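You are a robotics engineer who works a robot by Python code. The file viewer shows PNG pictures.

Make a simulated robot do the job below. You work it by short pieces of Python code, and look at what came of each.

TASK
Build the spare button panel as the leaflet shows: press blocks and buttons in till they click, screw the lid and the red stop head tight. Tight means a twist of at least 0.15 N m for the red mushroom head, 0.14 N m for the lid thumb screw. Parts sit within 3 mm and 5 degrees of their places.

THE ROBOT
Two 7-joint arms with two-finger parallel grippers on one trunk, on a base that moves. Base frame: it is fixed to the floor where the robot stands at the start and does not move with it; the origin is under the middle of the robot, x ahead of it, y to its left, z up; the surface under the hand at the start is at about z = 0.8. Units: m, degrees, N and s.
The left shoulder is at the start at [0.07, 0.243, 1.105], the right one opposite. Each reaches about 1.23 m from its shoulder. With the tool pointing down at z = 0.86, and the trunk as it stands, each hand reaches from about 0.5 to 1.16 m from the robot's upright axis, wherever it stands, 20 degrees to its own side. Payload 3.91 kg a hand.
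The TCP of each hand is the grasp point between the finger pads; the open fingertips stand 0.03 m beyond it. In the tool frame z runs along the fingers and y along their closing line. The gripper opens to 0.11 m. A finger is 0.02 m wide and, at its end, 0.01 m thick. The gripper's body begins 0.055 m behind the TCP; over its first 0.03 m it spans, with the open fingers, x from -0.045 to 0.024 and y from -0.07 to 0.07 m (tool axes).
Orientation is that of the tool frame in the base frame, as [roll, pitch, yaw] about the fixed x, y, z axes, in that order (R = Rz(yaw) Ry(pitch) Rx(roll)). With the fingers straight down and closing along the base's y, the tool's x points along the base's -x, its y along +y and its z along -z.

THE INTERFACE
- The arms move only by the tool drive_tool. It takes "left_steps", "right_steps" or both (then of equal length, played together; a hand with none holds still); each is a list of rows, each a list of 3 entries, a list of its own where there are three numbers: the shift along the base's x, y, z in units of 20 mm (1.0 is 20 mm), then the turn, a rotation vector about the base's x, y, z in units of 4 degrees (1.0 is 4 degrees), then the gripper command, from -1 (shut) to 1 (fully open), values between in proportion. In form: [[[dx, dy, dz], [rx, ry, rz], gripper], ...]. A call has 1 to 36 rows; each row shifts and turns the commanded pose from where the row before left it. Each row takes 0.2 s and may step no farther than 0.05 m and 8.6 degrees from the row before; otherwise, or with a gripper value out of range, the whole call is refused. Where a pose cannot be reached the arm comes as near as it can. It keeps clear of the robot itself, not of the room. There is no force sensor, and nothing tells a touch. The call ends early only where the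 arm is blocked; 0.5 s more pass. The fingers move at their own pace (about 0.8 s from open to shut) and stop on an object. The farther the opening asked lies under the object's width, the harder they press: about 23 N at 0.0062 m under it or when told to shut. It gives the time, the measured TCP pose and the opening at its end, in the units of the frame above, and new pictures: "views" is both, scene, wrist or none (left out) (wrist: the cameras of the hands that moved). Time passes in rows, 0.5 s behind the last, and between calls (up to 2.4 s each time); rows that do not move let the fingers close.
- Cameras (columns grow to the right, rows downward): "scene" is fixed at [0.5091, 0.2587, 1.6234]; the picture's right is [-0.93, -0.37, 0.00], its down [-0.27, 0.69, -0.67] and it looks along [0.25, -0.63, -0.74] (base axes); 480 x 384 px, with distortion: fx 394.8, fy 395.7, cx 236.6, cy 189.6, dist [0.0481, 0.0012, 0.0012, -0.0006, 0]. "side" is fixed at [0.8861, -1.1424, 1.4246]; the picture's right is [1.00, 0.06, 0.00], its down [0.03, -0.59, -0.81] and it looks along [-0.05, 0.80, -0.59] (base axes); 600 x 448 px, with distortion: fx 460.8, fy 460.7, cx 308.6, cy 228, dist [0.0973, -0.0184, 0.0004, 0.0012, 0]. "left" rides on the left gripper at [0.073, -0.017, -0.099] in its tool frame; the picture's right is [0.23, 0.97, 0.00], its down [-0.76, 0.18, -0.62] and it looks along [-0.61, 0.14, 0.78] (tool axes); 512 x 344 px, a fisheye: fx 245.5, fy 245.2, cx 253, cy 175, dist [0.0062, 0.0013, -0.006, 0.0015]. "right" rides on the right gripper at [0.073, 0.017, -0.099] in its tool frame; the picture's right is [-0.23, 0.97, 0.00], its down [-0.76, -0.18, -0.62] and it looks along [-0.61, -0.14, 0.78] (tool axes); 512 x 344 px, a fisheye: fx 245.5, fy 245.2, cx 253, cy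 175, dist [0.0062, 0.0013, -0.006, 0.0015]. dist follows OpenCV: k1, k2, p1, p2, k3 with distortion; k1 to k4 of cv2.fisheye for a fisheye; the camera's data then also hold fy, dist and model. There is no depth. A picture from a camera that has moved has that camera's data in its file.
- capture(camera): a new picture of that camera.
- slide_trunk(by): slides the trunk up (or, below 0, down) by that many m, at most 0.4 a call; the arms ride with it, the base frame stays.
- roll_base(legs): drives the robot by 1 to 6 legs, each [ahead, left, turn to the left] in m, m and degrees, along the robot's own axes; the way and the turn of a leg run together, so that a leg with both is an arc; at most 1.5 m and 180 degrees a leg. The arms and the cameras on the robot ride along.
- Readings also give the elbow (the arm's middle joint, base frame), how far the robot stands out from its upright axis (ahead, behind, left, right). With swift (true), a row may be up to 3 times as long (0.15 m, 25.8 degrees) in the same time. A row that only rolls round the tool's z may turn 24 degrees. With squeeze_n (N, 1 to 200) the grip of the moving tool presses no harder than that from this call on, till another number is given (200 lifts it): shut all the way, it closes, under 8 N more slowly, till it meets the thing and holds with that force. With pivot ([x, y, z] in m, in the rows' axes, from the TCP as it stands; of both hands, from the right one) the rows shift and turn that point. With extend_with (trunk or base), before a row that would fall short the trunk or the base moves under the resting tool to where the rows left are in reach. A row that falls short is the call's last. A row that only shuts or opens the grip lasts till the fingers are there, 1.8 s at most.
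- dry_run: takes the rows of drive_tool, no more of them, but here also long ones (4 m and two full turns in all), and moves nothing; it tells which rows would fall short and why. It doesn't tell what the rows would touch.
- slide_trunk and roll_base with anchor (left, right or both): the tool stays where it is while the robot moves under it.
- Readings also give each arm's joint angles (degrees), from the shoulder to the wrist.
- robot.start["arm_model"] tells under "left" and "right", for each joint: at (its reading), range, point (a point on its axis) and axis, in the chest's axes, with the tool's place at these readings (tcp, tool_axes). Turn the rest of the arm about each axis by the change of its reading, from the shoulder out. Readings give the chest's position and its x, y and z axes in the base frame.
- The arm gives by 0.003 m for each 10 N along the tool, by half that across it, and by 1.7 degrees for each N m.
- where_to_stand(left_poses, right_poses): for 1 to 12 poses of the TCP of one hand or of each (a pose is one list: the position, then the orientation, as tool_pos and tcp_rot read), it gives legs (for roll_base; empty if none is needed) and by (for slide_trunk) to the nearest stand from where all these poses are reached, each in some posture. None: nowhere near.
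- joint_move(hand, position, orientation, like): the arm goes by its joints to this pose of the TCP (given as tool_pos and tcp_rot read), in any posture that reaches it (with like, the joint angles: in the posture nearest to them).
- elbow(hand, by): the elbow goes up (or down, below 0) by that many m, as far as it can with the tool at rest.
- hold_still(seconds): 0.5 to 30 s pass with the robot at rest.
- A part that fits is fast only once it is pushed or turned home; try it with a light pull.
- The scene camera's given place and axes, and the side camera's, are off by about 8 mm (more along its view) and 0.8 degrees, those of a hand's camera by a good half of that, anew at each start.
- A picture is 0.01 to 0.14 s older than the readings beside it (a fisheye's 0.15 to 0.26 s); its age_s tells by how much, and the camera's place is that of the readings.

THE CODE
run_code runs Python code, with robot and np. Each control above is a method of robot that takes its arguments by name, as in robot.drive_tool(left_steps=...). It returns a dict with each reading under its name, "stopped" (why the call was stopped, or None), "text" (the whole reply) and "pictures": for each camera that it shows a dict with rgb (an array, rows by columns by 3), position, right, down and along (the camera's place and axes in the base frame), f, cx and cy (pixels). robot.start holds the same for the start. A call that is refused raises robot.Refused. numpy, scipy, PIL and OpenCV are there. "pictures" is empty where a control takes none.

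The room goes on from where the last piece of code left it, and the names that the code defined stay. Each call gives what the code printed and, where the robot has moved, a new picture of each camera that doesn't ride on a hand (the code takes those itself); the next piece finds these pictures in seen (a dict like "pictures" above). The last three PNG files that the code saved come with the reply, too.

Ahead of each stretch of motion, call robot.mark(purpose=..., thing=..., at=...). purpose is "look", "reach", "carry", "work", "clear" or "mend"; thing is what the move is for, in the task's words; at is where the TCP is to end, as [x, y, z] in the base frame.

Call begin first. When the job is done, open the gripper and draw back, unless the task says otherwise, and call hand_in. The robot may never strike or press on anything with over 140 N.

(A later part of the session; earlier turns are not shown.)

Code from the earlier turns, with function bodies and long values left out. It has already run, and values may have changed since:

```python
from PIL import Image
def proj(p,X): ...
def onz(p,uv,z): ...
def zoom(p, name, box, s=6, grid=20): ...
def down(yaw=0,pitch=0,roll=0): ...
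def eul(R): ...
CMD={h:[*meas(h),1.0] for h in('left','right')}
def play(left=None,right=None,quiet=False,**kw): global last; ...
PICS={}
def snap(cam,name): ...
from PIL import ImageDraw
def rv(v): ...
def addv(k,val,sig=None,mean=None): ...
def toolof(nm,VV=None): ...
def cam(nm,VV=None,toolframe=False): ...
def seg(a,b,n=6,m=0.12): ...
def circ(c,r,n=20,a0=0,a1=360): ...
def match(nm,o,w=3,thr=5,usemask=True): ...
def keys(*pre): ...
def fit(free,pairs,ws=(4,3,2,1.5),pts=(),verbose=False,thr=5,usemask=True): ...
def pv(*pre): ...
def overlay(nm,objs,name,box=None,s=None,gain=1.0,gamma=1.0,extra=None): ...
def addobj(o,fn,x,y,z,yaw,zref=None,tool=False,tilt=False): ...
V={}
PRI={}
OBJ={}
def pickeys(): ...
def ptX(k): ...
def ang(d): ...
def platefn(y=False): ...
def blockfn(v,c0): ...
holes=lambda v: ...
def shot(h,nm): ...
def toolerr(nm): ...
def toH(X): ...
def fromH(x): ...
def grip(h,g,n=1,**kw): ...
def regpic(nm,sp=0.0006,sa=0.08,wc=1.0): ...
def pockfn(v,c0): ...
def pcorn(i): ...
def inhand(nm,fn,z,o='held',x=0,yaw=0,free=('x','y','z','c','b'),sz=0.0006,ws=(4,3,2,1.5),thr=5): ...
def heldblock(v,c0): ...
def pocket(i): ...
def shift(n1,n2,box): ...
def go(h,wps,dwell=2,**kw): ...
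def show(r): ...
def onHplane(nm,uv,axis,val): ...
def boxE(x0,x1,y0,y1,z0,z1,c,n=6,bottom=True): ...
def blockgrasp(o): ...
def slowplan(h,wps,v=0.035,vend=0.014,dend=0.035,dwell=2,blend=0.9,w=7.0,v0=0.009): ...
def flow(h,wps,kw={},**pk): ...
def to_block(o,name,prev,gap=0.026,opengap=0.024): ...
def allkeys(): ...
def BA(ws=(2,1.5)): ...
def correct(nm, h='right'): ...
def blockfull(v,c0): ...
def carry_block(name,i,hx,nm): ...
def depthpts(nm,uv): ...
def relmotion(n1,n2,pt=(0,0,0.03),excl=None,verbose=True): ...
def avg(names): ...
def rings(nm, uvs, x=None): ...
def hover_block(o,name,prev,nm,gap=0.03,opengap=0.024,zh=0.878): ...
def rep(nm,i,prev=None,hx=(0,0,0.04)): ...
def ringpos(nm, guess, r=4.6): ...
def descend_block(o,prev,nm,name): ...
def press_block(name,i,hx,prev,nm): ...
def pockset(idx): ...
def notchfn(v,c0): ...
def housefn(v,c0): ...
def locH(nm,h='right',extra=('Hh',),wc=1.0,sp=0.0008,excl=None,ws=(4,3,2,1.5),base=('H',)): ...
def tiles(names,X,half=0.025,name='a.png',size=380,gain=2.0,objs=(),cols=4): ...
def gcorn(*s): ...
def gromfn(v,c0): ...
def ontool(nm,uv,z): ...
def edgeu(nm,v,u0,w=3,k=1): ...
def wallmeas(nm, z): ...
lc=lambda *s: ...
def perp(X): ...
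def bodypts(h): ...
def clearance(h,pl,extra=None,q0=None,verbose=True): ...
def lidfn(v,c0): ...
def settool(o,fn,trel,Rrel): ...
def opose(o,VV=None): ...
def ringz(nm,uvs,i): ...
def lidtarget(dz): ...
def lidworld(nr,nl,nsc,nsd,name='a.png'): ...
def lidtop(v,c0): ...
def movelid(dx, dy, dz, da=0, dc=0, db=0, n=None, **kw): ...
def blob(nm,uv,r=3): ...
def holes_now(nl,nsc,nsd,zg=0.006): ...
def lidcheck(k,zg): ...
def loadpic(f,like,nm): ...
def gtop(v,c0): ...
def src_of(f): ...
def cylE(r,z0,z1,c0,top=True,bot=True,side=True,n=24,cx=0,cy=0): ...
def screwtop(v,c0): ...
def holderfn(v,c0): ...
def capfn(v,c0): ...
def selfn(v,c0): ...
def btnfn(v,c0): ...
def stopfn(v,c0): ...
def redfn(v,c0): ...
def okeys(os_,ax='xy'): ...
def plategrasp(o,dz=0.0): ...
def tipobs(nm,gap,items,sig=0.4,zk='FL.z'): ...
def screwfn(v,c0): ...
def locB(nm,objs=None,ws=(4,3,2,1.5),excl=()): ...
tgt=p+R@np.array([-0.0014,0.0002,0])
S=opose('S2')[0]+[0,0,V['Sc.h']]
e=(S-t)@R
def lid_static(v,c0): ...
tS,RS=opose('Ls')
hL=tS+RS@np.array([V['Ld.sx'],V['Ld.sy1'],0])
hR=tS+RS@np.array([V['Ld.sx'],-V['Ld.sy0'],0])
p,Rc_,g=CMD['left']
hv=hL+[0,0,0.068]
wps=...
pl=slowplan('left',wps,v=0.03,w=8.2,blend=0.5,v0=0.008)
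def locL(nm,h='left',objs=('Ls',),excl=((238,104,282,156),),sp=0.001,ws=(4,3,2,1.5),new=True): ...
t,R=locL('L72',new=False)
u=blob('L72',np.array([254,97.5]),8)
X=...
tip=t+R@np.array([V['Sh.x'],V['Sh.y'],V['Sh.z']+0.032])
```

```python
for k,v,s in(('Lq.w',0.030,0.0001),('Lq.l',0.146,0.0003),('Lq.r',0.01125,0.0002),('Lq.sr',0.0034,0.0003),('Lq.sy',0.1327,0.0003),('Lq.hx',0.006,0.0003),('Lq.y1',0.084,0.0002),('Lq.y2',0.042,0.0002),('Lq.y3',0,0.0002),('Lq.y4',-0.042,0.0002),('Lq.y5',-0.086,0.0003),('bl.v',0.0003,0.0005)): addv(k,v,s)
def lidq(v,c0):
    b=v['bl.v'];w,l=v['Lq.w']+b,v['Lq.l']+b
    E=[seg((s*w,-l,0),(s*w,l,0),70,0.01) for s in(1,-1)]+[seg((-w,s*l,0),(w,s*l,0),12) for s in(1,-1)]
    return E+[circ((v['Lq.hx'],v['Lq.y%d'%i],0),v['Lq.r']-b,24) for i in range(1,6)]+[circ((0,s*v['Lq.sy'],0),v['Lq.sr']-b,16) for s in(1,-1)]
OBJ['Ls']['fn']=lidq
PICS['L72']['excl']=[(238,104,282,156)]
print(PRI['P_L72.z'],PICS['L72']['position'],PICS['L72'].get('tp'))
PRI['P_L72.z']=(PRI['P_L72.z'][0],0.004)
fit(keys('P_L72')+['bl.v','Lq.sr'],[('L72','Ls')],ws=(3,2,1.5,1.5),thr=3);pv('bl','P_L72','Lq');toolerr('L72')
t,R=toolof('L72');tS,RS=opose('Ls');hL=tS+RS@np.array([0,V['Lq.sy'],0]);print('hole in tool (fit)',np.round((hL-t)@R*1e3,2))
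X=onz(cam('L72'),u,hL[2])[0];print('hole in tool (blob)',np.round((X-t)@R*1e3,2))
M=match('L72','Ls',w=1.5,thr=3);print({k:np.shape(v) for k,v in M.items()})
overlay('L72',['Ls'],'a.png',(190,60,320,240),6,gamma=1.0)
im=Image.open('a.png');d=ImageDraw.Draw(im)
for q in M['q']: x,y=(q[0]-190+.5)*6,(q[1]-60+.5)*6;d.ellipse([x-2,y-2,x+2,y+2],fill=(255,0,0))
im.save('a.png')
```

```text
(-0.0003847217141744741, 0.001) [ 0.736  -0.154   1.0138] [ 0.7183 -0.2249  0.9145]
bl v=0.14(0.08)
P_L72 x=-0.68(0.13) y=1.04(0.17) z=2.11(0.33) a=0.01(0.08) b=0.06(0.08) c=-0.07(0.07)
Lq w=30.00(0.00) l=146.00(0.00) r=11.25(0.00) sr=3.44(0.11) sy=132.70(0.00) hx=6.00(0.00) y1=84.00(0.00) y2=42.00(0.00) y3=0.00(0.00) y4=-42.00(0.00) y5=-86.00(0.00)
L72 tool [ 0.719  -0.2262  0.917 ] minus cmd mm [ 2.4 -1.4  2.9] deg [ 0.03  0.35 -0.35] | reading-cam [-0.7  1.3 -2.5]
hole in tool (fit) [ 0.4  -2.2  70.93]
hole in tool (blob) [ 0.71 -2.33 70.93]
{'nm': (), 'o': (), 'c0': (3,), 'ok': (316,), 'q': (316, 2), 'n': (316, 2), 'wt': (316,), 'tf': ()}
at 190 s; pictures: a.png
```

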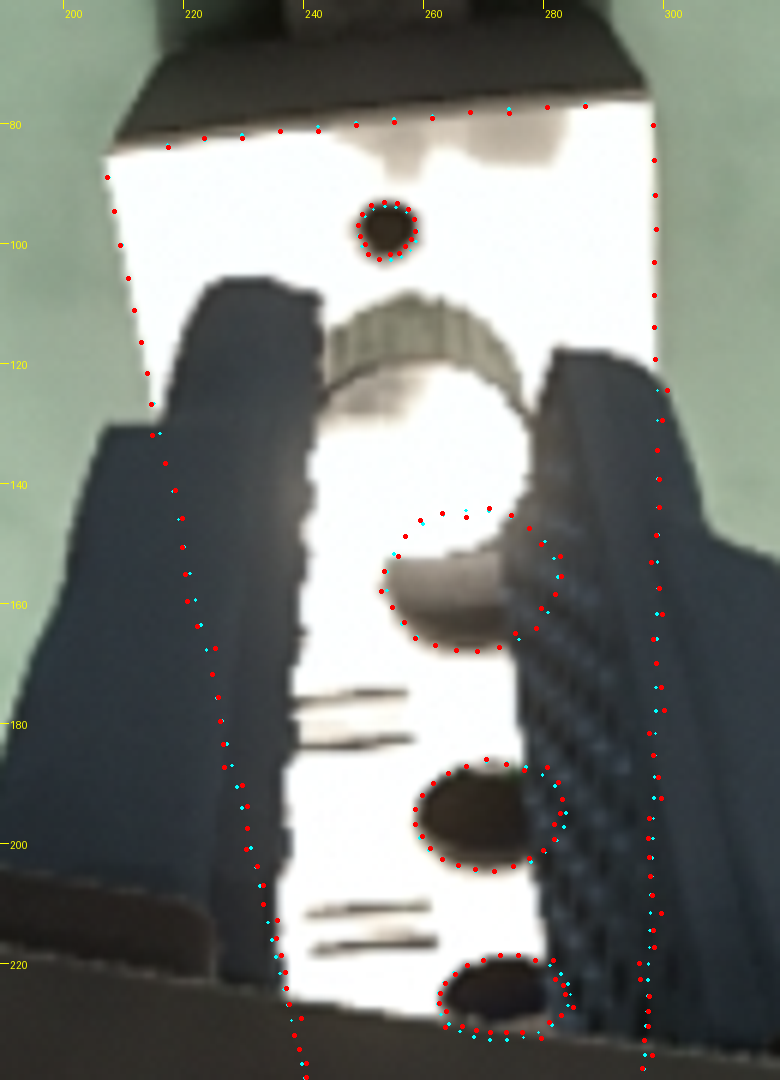

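```python
p,Rc_,g=CMD['left'];d=R@np.array([0.0010,-0.0027,0]);d[2]=-0.013
go('left',[(p+d,None,None)],n=3)
def holecheck(nm,hole,zoomf='a.png'):
    t,R=locL(nm,sp=0.003)
    print('hole in tool (fit)',np.round((hole-t)@R*1e3,2))
    overlay(nm,['Ls','Sh'],zoomf,(200,65,310,160),9,gamma=1.0);return t,R
t,R=holecheck('L73',hL);snap('scene','sc73');snap('side','sd73')
zoom(PICS['L73'],'c.png',(235,90,280,125),20,5)
tiles(['sc73','sd73'],hL+[0,0,0.012],half=0.03,size=600,gain=1.0,name='b.png')
```

```text
t 191.4 stopped None
  left [ 0.716  -0.2228  0.9006] gap 0.0185 err mm [ 1.4 -0.1 -0.4] deg [ 0.1  0.3 -0.4] q [ 92.  35. -92. 125. -90.  88. 156.] elb [0.6798, 0.2784, 1.1137]
L73 tool [ 0.7172 -0.2234  0.9028] minus cmd mm [ 2.5 -0.7  1.8] deg [ 0.    0.31 -0.41] | reading-cam [-1.2  0.6 -2.2]
hole in tool (fit) [-1.31  0.51 56.77]
at 191 s; pictures: scene, side, a.png, c.png, b.png
```

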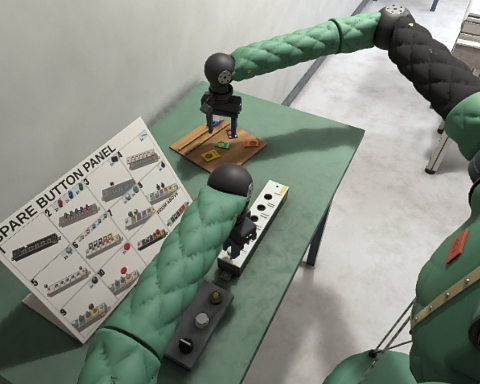

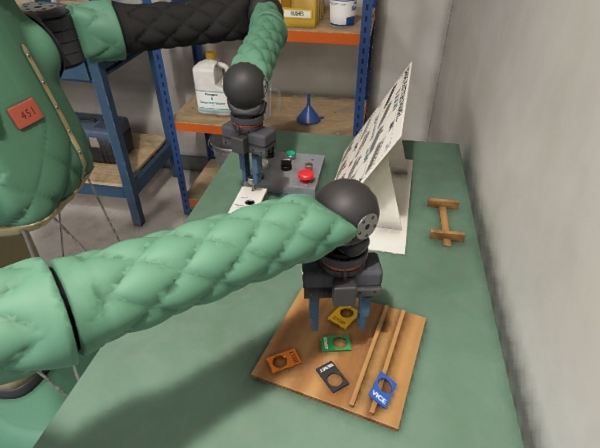

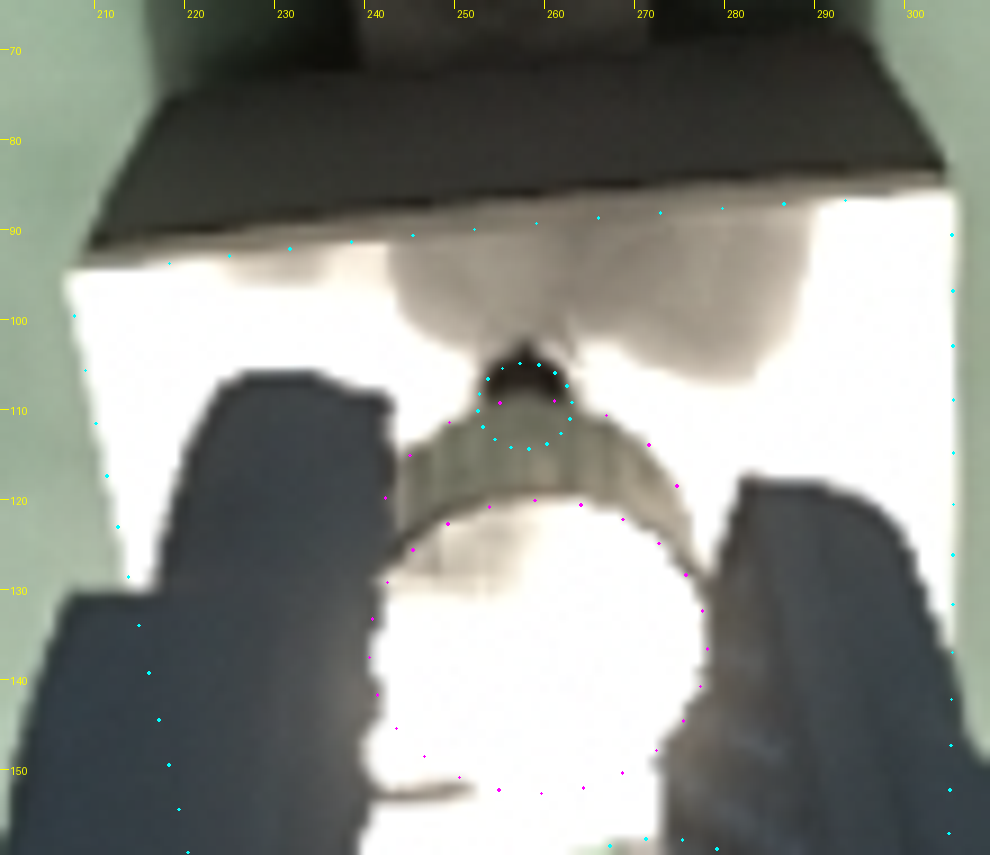

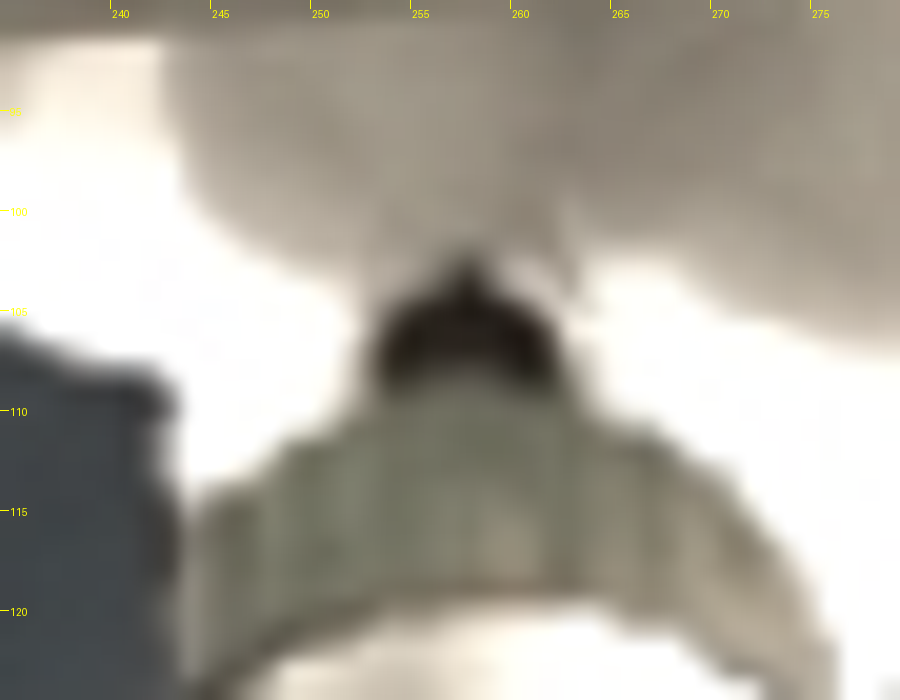

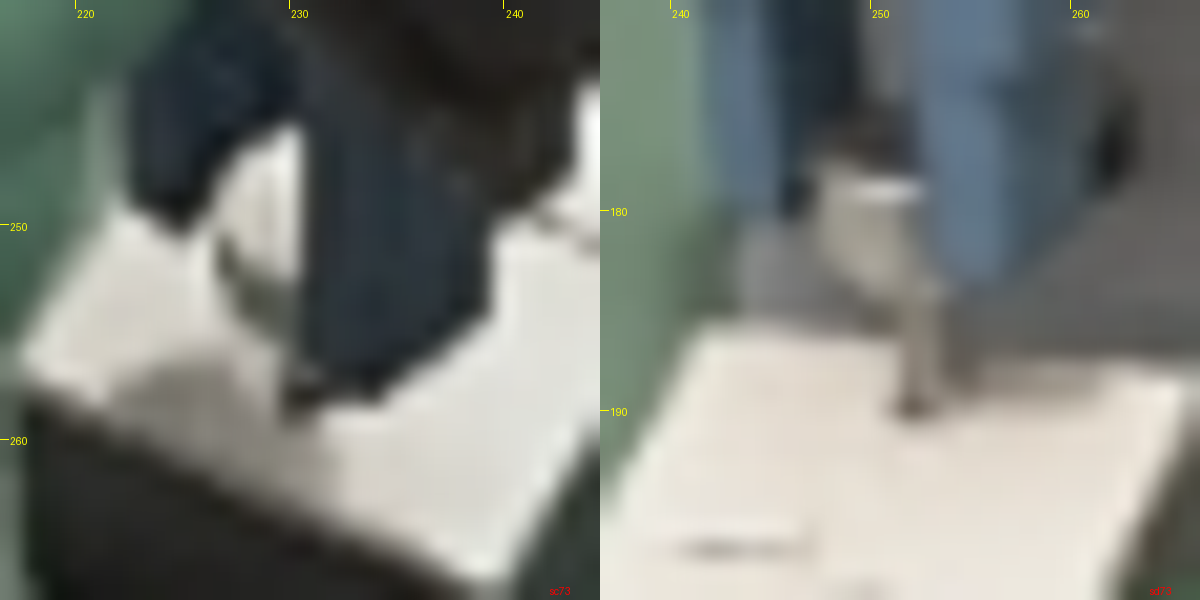

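```python
p,Rc_,g=CMD['left'];d=R@np.array([-0.0006,0.0001,0]);d[2]=-0.008
go('left',[(p+d,None,None)],n=3)
t,R=holecheck('L74',hL);snap('side','sd74')
tiles(['sd73','sd74'],hL+[0,0,0.012],half=0.03,size=600,gain=1.0,name='b.png')
print(shift('L73','L74',(245,108,275,128)))
```

```text
t 192.5 stopped None
  left [ 0.7166 -0.2258  0.8934] gap 0.0185 err mm [ 2.1 -2.5  0.4] deg [ 0.2  0.2 -0.4] q [ 91.  34. -93. 125. -91.  88. 156.] elb [0.6762, 0.2751, 1.11]
L74 tool [ 0.7166 -0.2265  0.8935] minus cmd mm [ 2.2 -3.2  0.5] deg [ 0.19  0.27 -0.34] | reading-cam [-0.   0.7 -0.1]
hole in tool (fit) [ 1.52 -0.34 47.46]
(0.7603, array([-0.3309, -0.7025], dtype=float32))
at 193 s; pictures: scene, side, a.png, b.png
```

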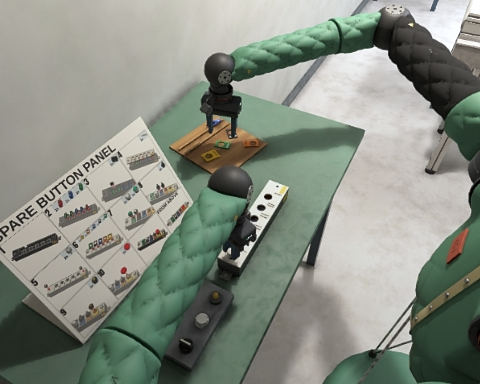

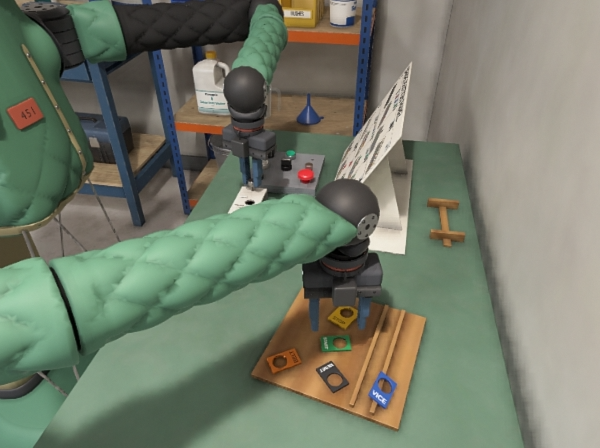

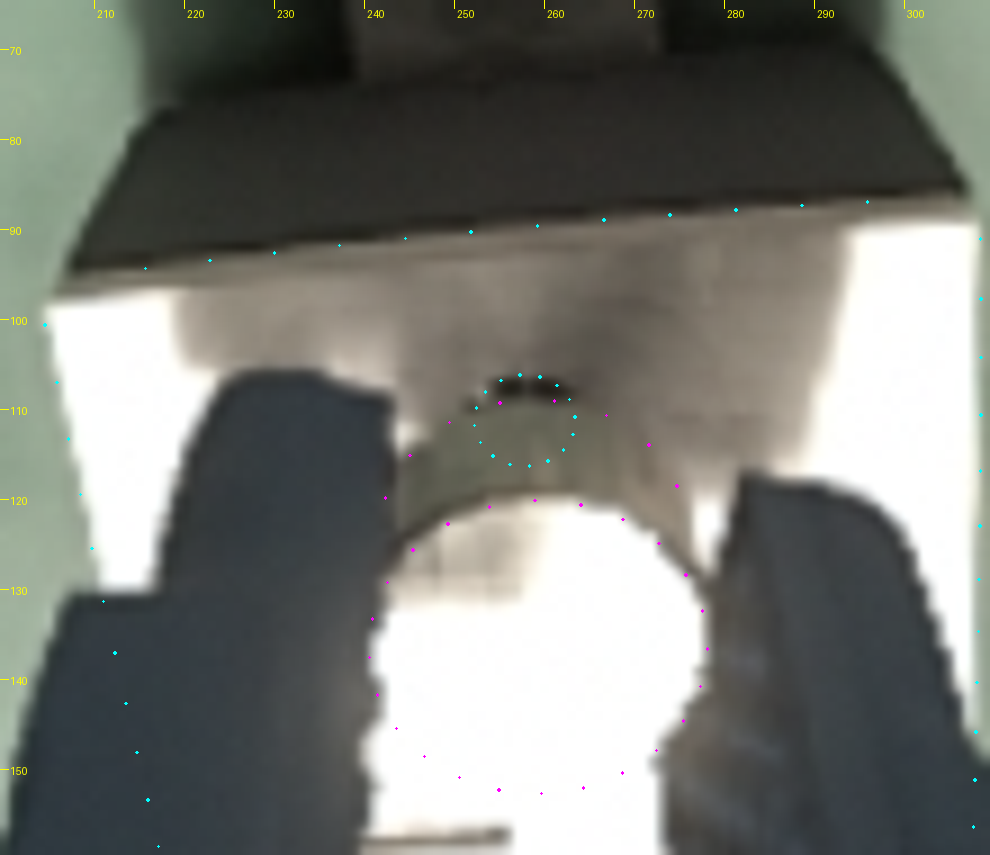

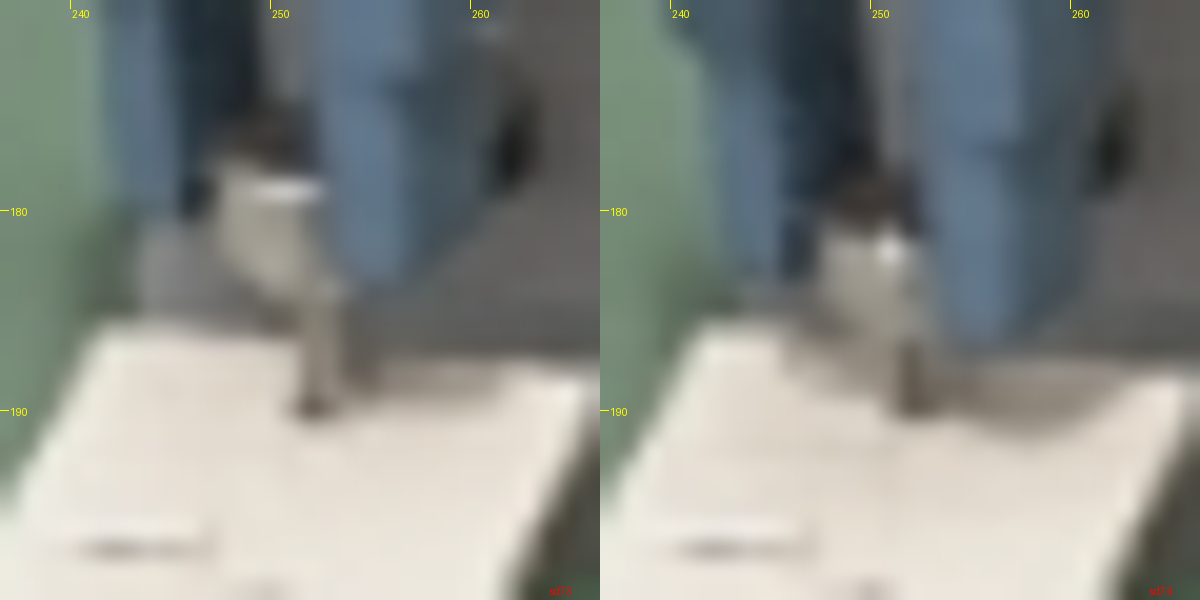

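```python
def lidq(v,c0):
    b=v['bl.v'];w,l=v['Lq.w']+b,v['Lq.l']+b
    E=[seg((s*w,-l,0),(s*w,l,0),70,0.01) for s in(1,-1)]
    for s in(1,-1):
        dz=-v['Lq.t'] if s*c0[1]>l else 0
        E.append(seg((-w,s*l,dz),(w,s*l,dz),12))
    return E+[circ((v['Lq.hx'],v['Lq.y%d'%i],0),v['Lq.r']-b,24) for i in range(1,6)]+[circ((0,s*v['Lq.sy'],0),v['Lq.sr']-b,16) for s in(1,-1)]
addv('Lq.t',0.004,0.0005);OBJ['Ls']['fn']=lidq
for n in('L72','L73','L74'):
    t,R=locL(n,new=False,sp=0.003);print(n,np.round((hL-t)@R*1e3,2))
p,Rc_,g=CMD['left'];d=R@np.array([0.0008,-0.0002,0]);d[2]=-0.011
robot.mark(purpose='work',thing='lid thumb screw',at=[float(x) for x in p+d])
go('left',[(p+d,None,None)],n=4)
t,R=holecheck('L75',hL);snap('side','sd75')
tiles(['sd74','sd75'],hL+[0,0,0.012],half=0.03,size=600,gain=1.0,name='b.png')
print(shift('L74','L75',(245,112,275,128)))
```

```text
L72 tool [ 0.7191 -0.2244  0.9185] minus cmd mm [2.5 0.4 4.5] deg [-0.01  0.35 -0.33] | reading-cam [-0.8 -0.5 -4. ]
L72 [-1.24 -1.54 72.51]
L73 tool [ 0.7171 -0.2241  0.9023] minus cmd mm [ 2.4 -1.4  1.3] deg [ 0.04  0.31 -0.41] | reading-cam [-1.1  1.3 -1.7]
L73 [-0.67  0.32 56.25]
L74 tool [ 0.7169 -0.2248  0.8948] minus cmd mm [ 2.4 -1.5  1.8] deg [ 0.12  0.28 -0.33] | reading-cam [-0.3 -1.  -1.4]
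L74 [-0.1   0.16 48.76]
t 194.1 stopped None
  left [ 0.7164 -0.2235  0.886 ] gap 0.0185 err mm [ 1.8 -1.   4. ] deg [ 0.1 -0.3 -0.1] q [ 91.  35. -93. 125. -92.  87. 156.] elb [0.6743, 0.2798, 1.109]
L75 tool [ 0.7172 -0.2237  0.8879] minus cmd mm [ 2.6 -1.2  5.8] deg [-0.02 -0.21 -0.14] | reading-cam [-0.8  0.2 -1.9]
hole in tool (fit) [-1.25 -0.06 41.83]
(0.9617, array([ 0.3371, -0.1158], dtype=float32))
at 194 s; pictures: scene, side, a.png, b.png
```

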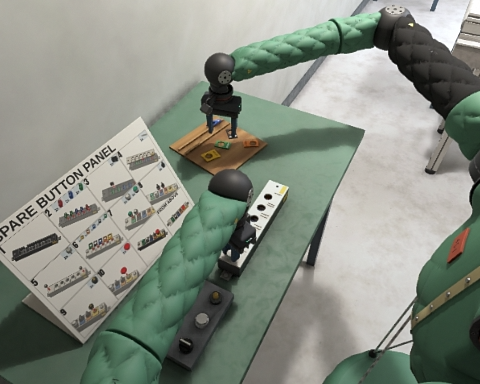

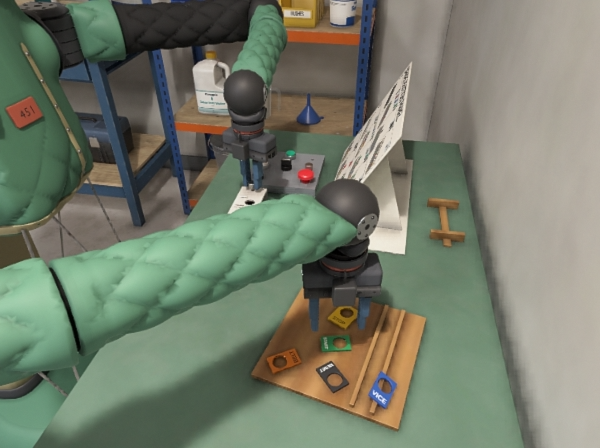

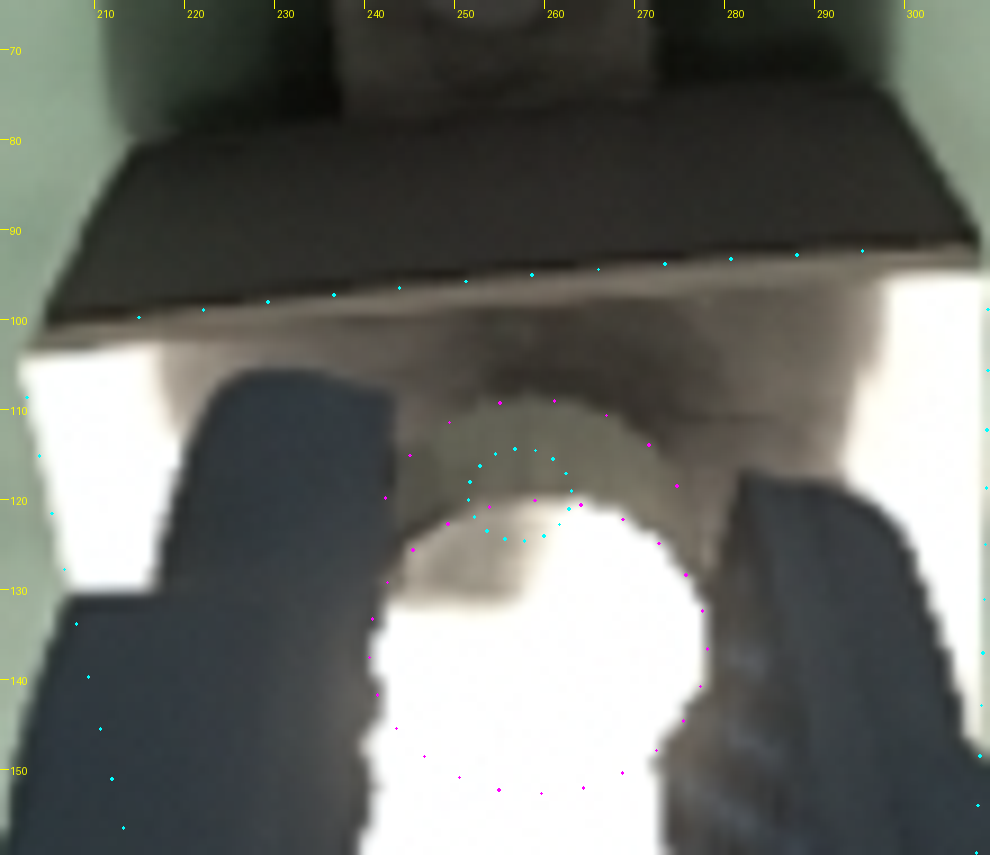

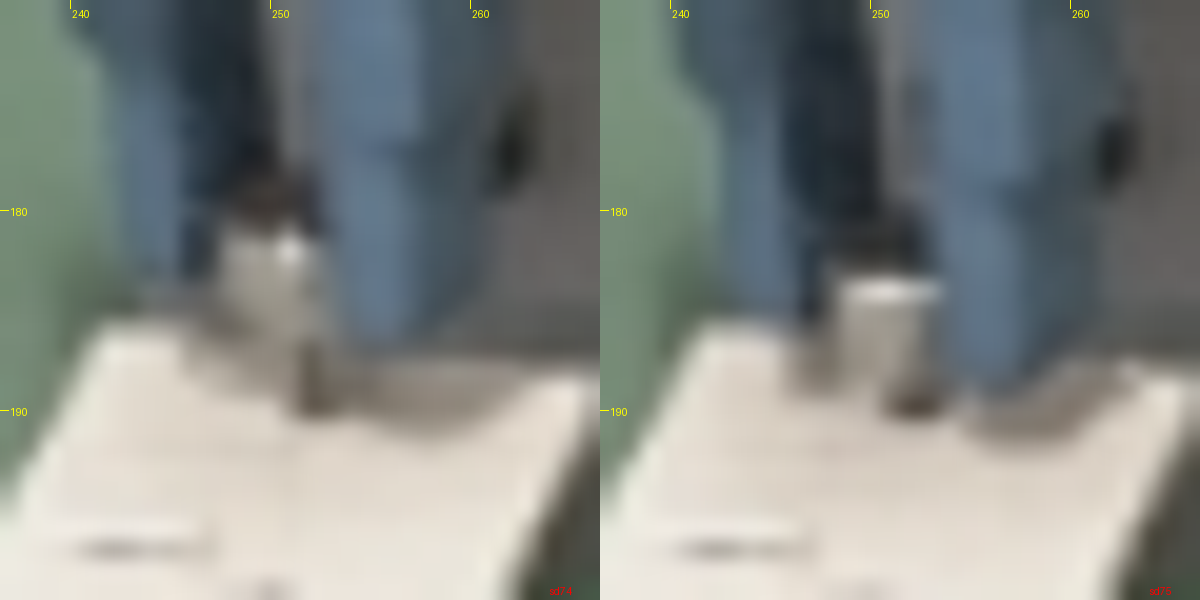

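```python
def yawof(h): 
    R=CMD[h][1];return np.degrees(np.arctan2(-R[1,0],-R[0,0]))
def turnplan(h,ang,dz=0.0,w=18.0,g=None,start=None,dxy=(0,0)):
    p,R,g0=start or CMD[h];g=g0 if g is None else g
    n=int(np.ceil(abs(ang)/w))+1;wt=np.ones(n);wt[0]=wt[-1]=0.5;s=np.cumsum(wt)/wt.sum()
    return [(p+np.r_[dxy,dz]*k,R@rv([0,0,-ang*k]),g) for k in s]
pl=turnplan('left',-320,-0.0005);pl+=[pl[-1]]*2
print(eul(pl[0][1]),eul(pl[-1][1]),len(pl));clearance('left',pl)
robot.mark(purpose='work',thing='lid thumb screw',at=[float(x) for x in pl[-1][0]])
try: play(left=pl)
except robot.Refused as e:
    print('refused',e);pl=turnplan('left',-320,0);pl+=[pl[-1]]*2;play(left=pl)
t,R=holecheck('L76',hL);snap('side','sd76')
tiles(['sd75','sd76'],hL+[0,0,0.012],half=0.03,size=600,gain=1.0,name='b.png')
```

```text
[180.       0.      56.1111] [-180.    0.  105.] 21
min hand-leaflet 0.127 hand-wall 0.417 forearm axis-leaflet 0.293 lowest 0.852 elbow z 1.106 ikerr 0.0000 [  92.   35.  -95.  125.  -91.   86. -164.]
t 198.4 stopped None
  left [ 0.7183 -0.2237  0.8847] gap 0.0185 err mm [ 3.7 -1.2  3.2] deg [-0.3 -0.2 -0.5] q [  93.   35.  -96.  125.  -91.   85. -164.] elb [0.6768, 0.2769, 1.1236]
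L76 tool [ 0.7172 -0.2235  0.8873] minus cmd mm [ 2.6 -1.   5.7] deg [-0.31 -0.23 -0.37] | reading-cam [ 1.1 -0.2 -2.6]
hole in tool (fit) [-0.89 -0.87 41.26]
at 198 s; pictures: scene, side, a.png, b.png
```

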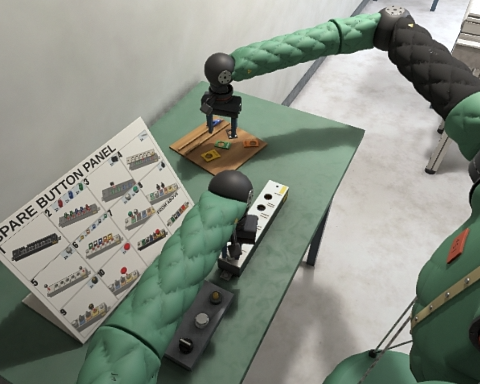

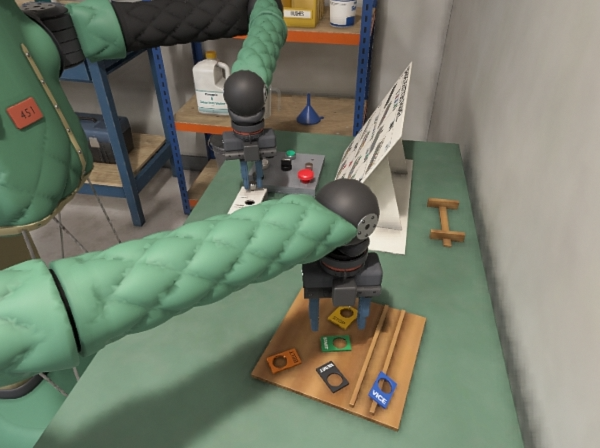

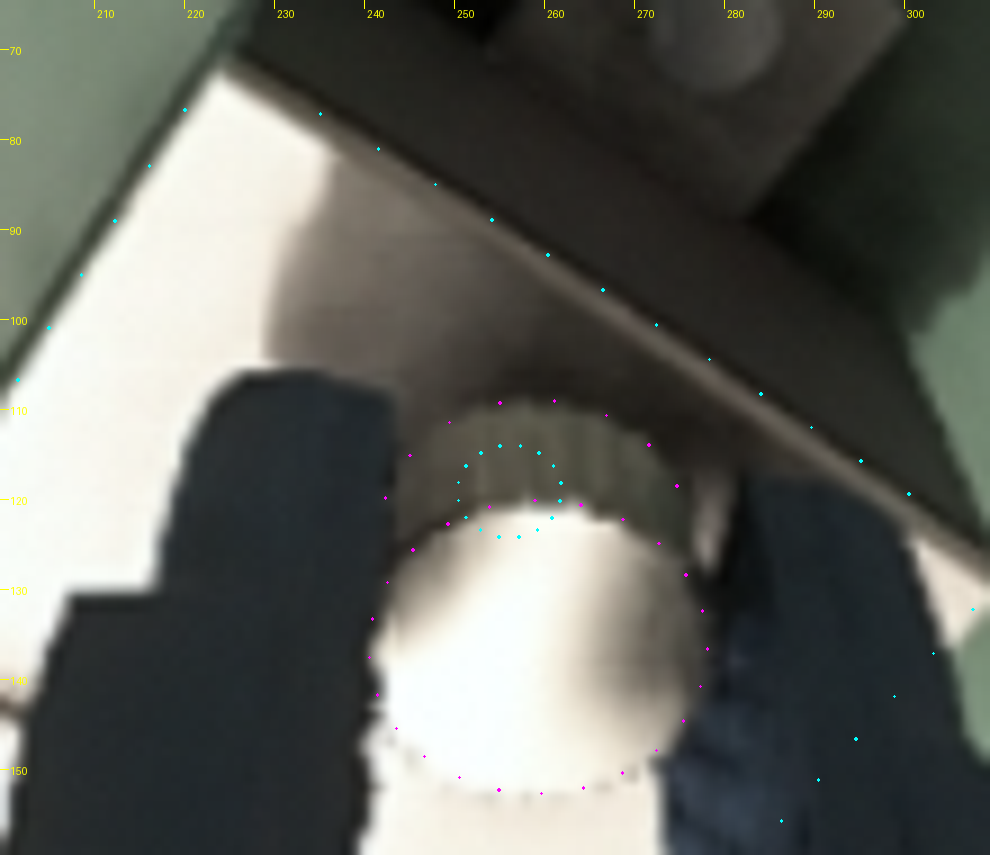

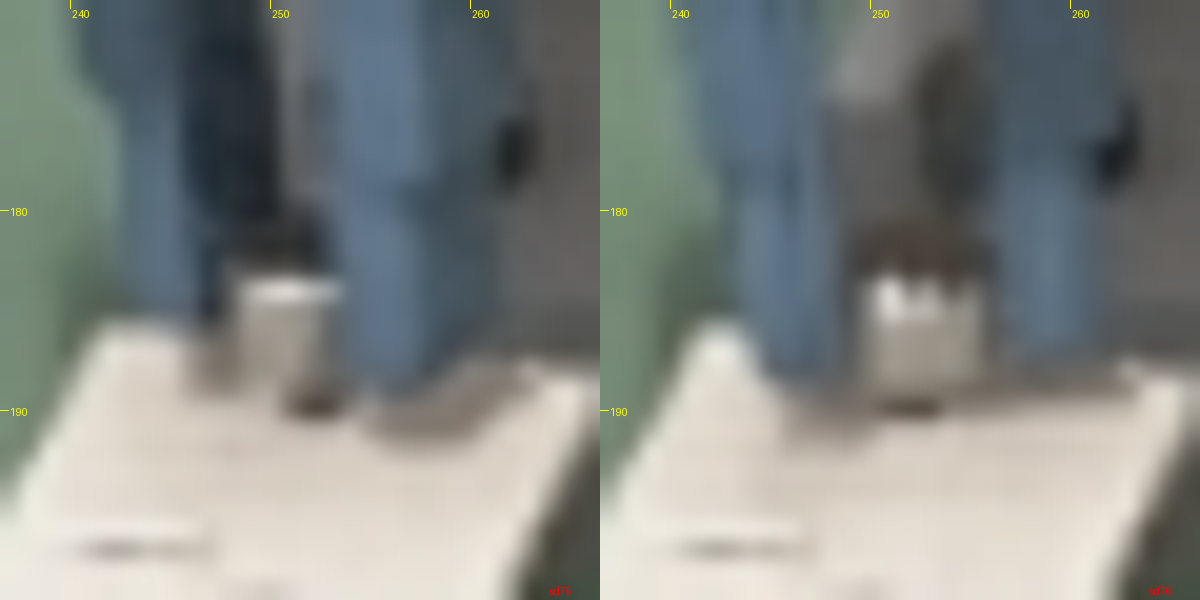

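```python
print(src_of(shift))
box=(222,66,268,108)
for a,b in(('sd72','sd73'),('sd73','sd74'),('sd74','sd75'),('sd75','sd76')): print(a,b,shift(a,b,box))
X=CMD['left'][0]+[0,0,0.24];c=cam('sd76');print(proj(c,X),proj(c,X+[0,0,-0.001])-proj(c,X),proj(c,X+[0,0.001,0])-proj(c,X),proj(c,X+[0.001,0,0])-proj(c,X))
ims=[]
for n in('L71','L72','L73','L74','L75','L76'):
    a=PICS[n]['rgb'][104:130,240:280].astype(float).mean(2);m=a[8:14,10:30];a=np.clip((a/m.mean()-1)*500+128,0,255)
    ims.append(np.asarray(Image.fromarray(a.astype(np.uint8)).resize((600,390),Image.BICUBIC)))
Image.fromarray(np.vstack([np.hstack(ims[:3]),np.hstack(ims[3:])])).save('a.png')
for z in(0,0.008,0.022,0.036,0.056): print(z,proj(c,hL+[0,0,z]),proj(c,hL+[0,-0.01,z]))
tiles(['sd72','sd73','sd74','sd75','sd76'],hL+[0,0,0.02],half=0.03,size=500,gain=1.0,name='b.png',cols=3)
```

```text
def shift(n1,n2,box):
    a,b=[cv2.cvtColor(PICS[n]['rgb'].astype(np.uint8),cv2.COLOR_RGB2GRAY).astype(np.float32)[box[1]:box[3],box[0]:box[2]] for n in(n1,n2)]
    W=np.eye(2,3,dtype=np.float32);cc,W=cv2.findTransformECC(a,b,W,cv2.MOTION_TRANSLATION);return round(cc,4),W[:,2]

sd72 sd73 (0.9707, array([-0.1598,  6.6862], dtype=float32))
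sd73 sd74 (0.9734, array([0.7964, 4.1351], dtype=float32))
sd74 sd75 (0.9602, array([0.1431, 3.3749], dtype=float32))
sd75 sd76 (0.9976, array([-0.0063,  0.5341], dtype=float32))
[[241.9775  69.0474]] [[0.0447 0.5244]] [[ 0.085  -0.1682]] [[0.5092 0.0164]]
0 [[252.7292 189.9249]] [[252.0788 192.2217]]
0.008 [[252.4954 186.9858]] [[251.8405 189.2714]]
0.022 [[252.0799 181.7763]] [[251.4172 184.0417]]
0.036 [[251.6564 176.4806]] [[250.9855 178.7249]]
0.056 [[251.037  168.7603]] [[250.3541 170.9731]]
at 198 s; pictures: a.png, b.png
```

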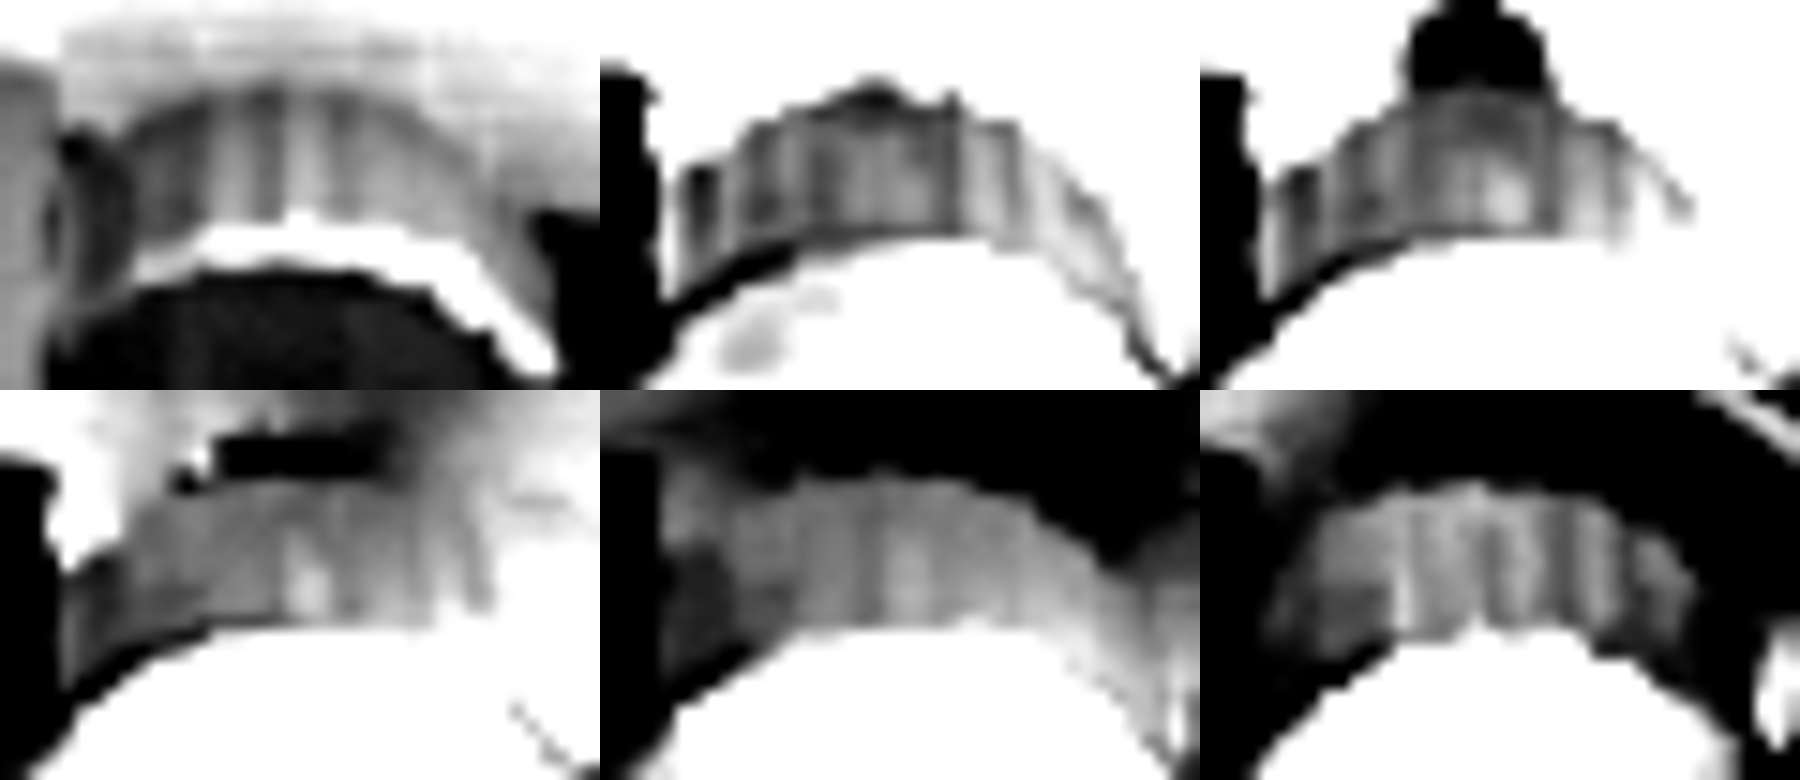

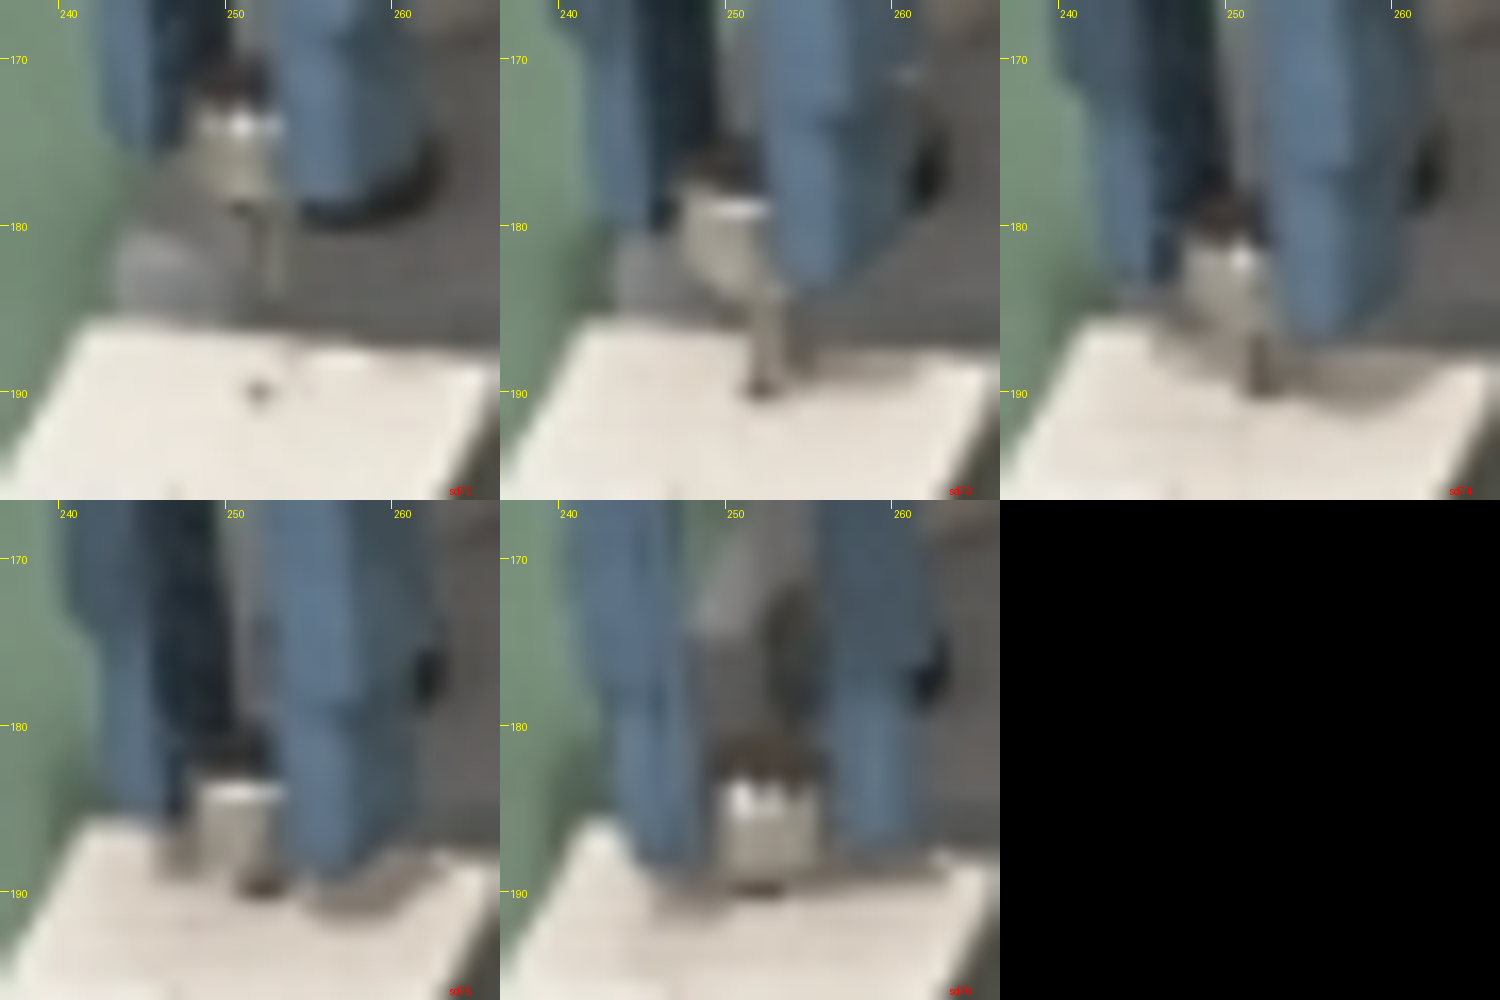

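```python
def crop(n,box,s,rot=0):
    im=Image.fromarray(np.asarray(PICS[n]['rgb']).astype(np.uint8)).crop(box);im=im.resize((int(im.width*s),int(im.height*s)),Image.BICUBIC)
    return im.rotate(rot,expand=True,resample=Image.BICUBIC)
def sheet(ims,name):
    W=Image.new('RGB',(sum(m.width for m in ims),max(m.height for m in ims)));x0=0
    for m in ims: W.paste(m,(x0,0));x0+=m.width
    W.save(name)
sheet([crop('LA',(222,138,252,168),16,180),crop('LA',(235,85,265,115),16,180),crop('LA',(308,130,338,160),16,180)],'a.png')
sheet([crop('L69',(95,45,160,110),9,90),crop('L69',(105,0,155,35),10,90),crop('LA',(120,60,160,100),12,180)],'b.png')
Image.fromarray(np.asarray(PICS['L70']['rgb']).astype(np.uint8)[:220,:220]).resize((1100,1100),Image.BICUBIC).rotate(90).save('c.png')
```

```text
at 198 s; pictures: a.png, b.png, c.png
```

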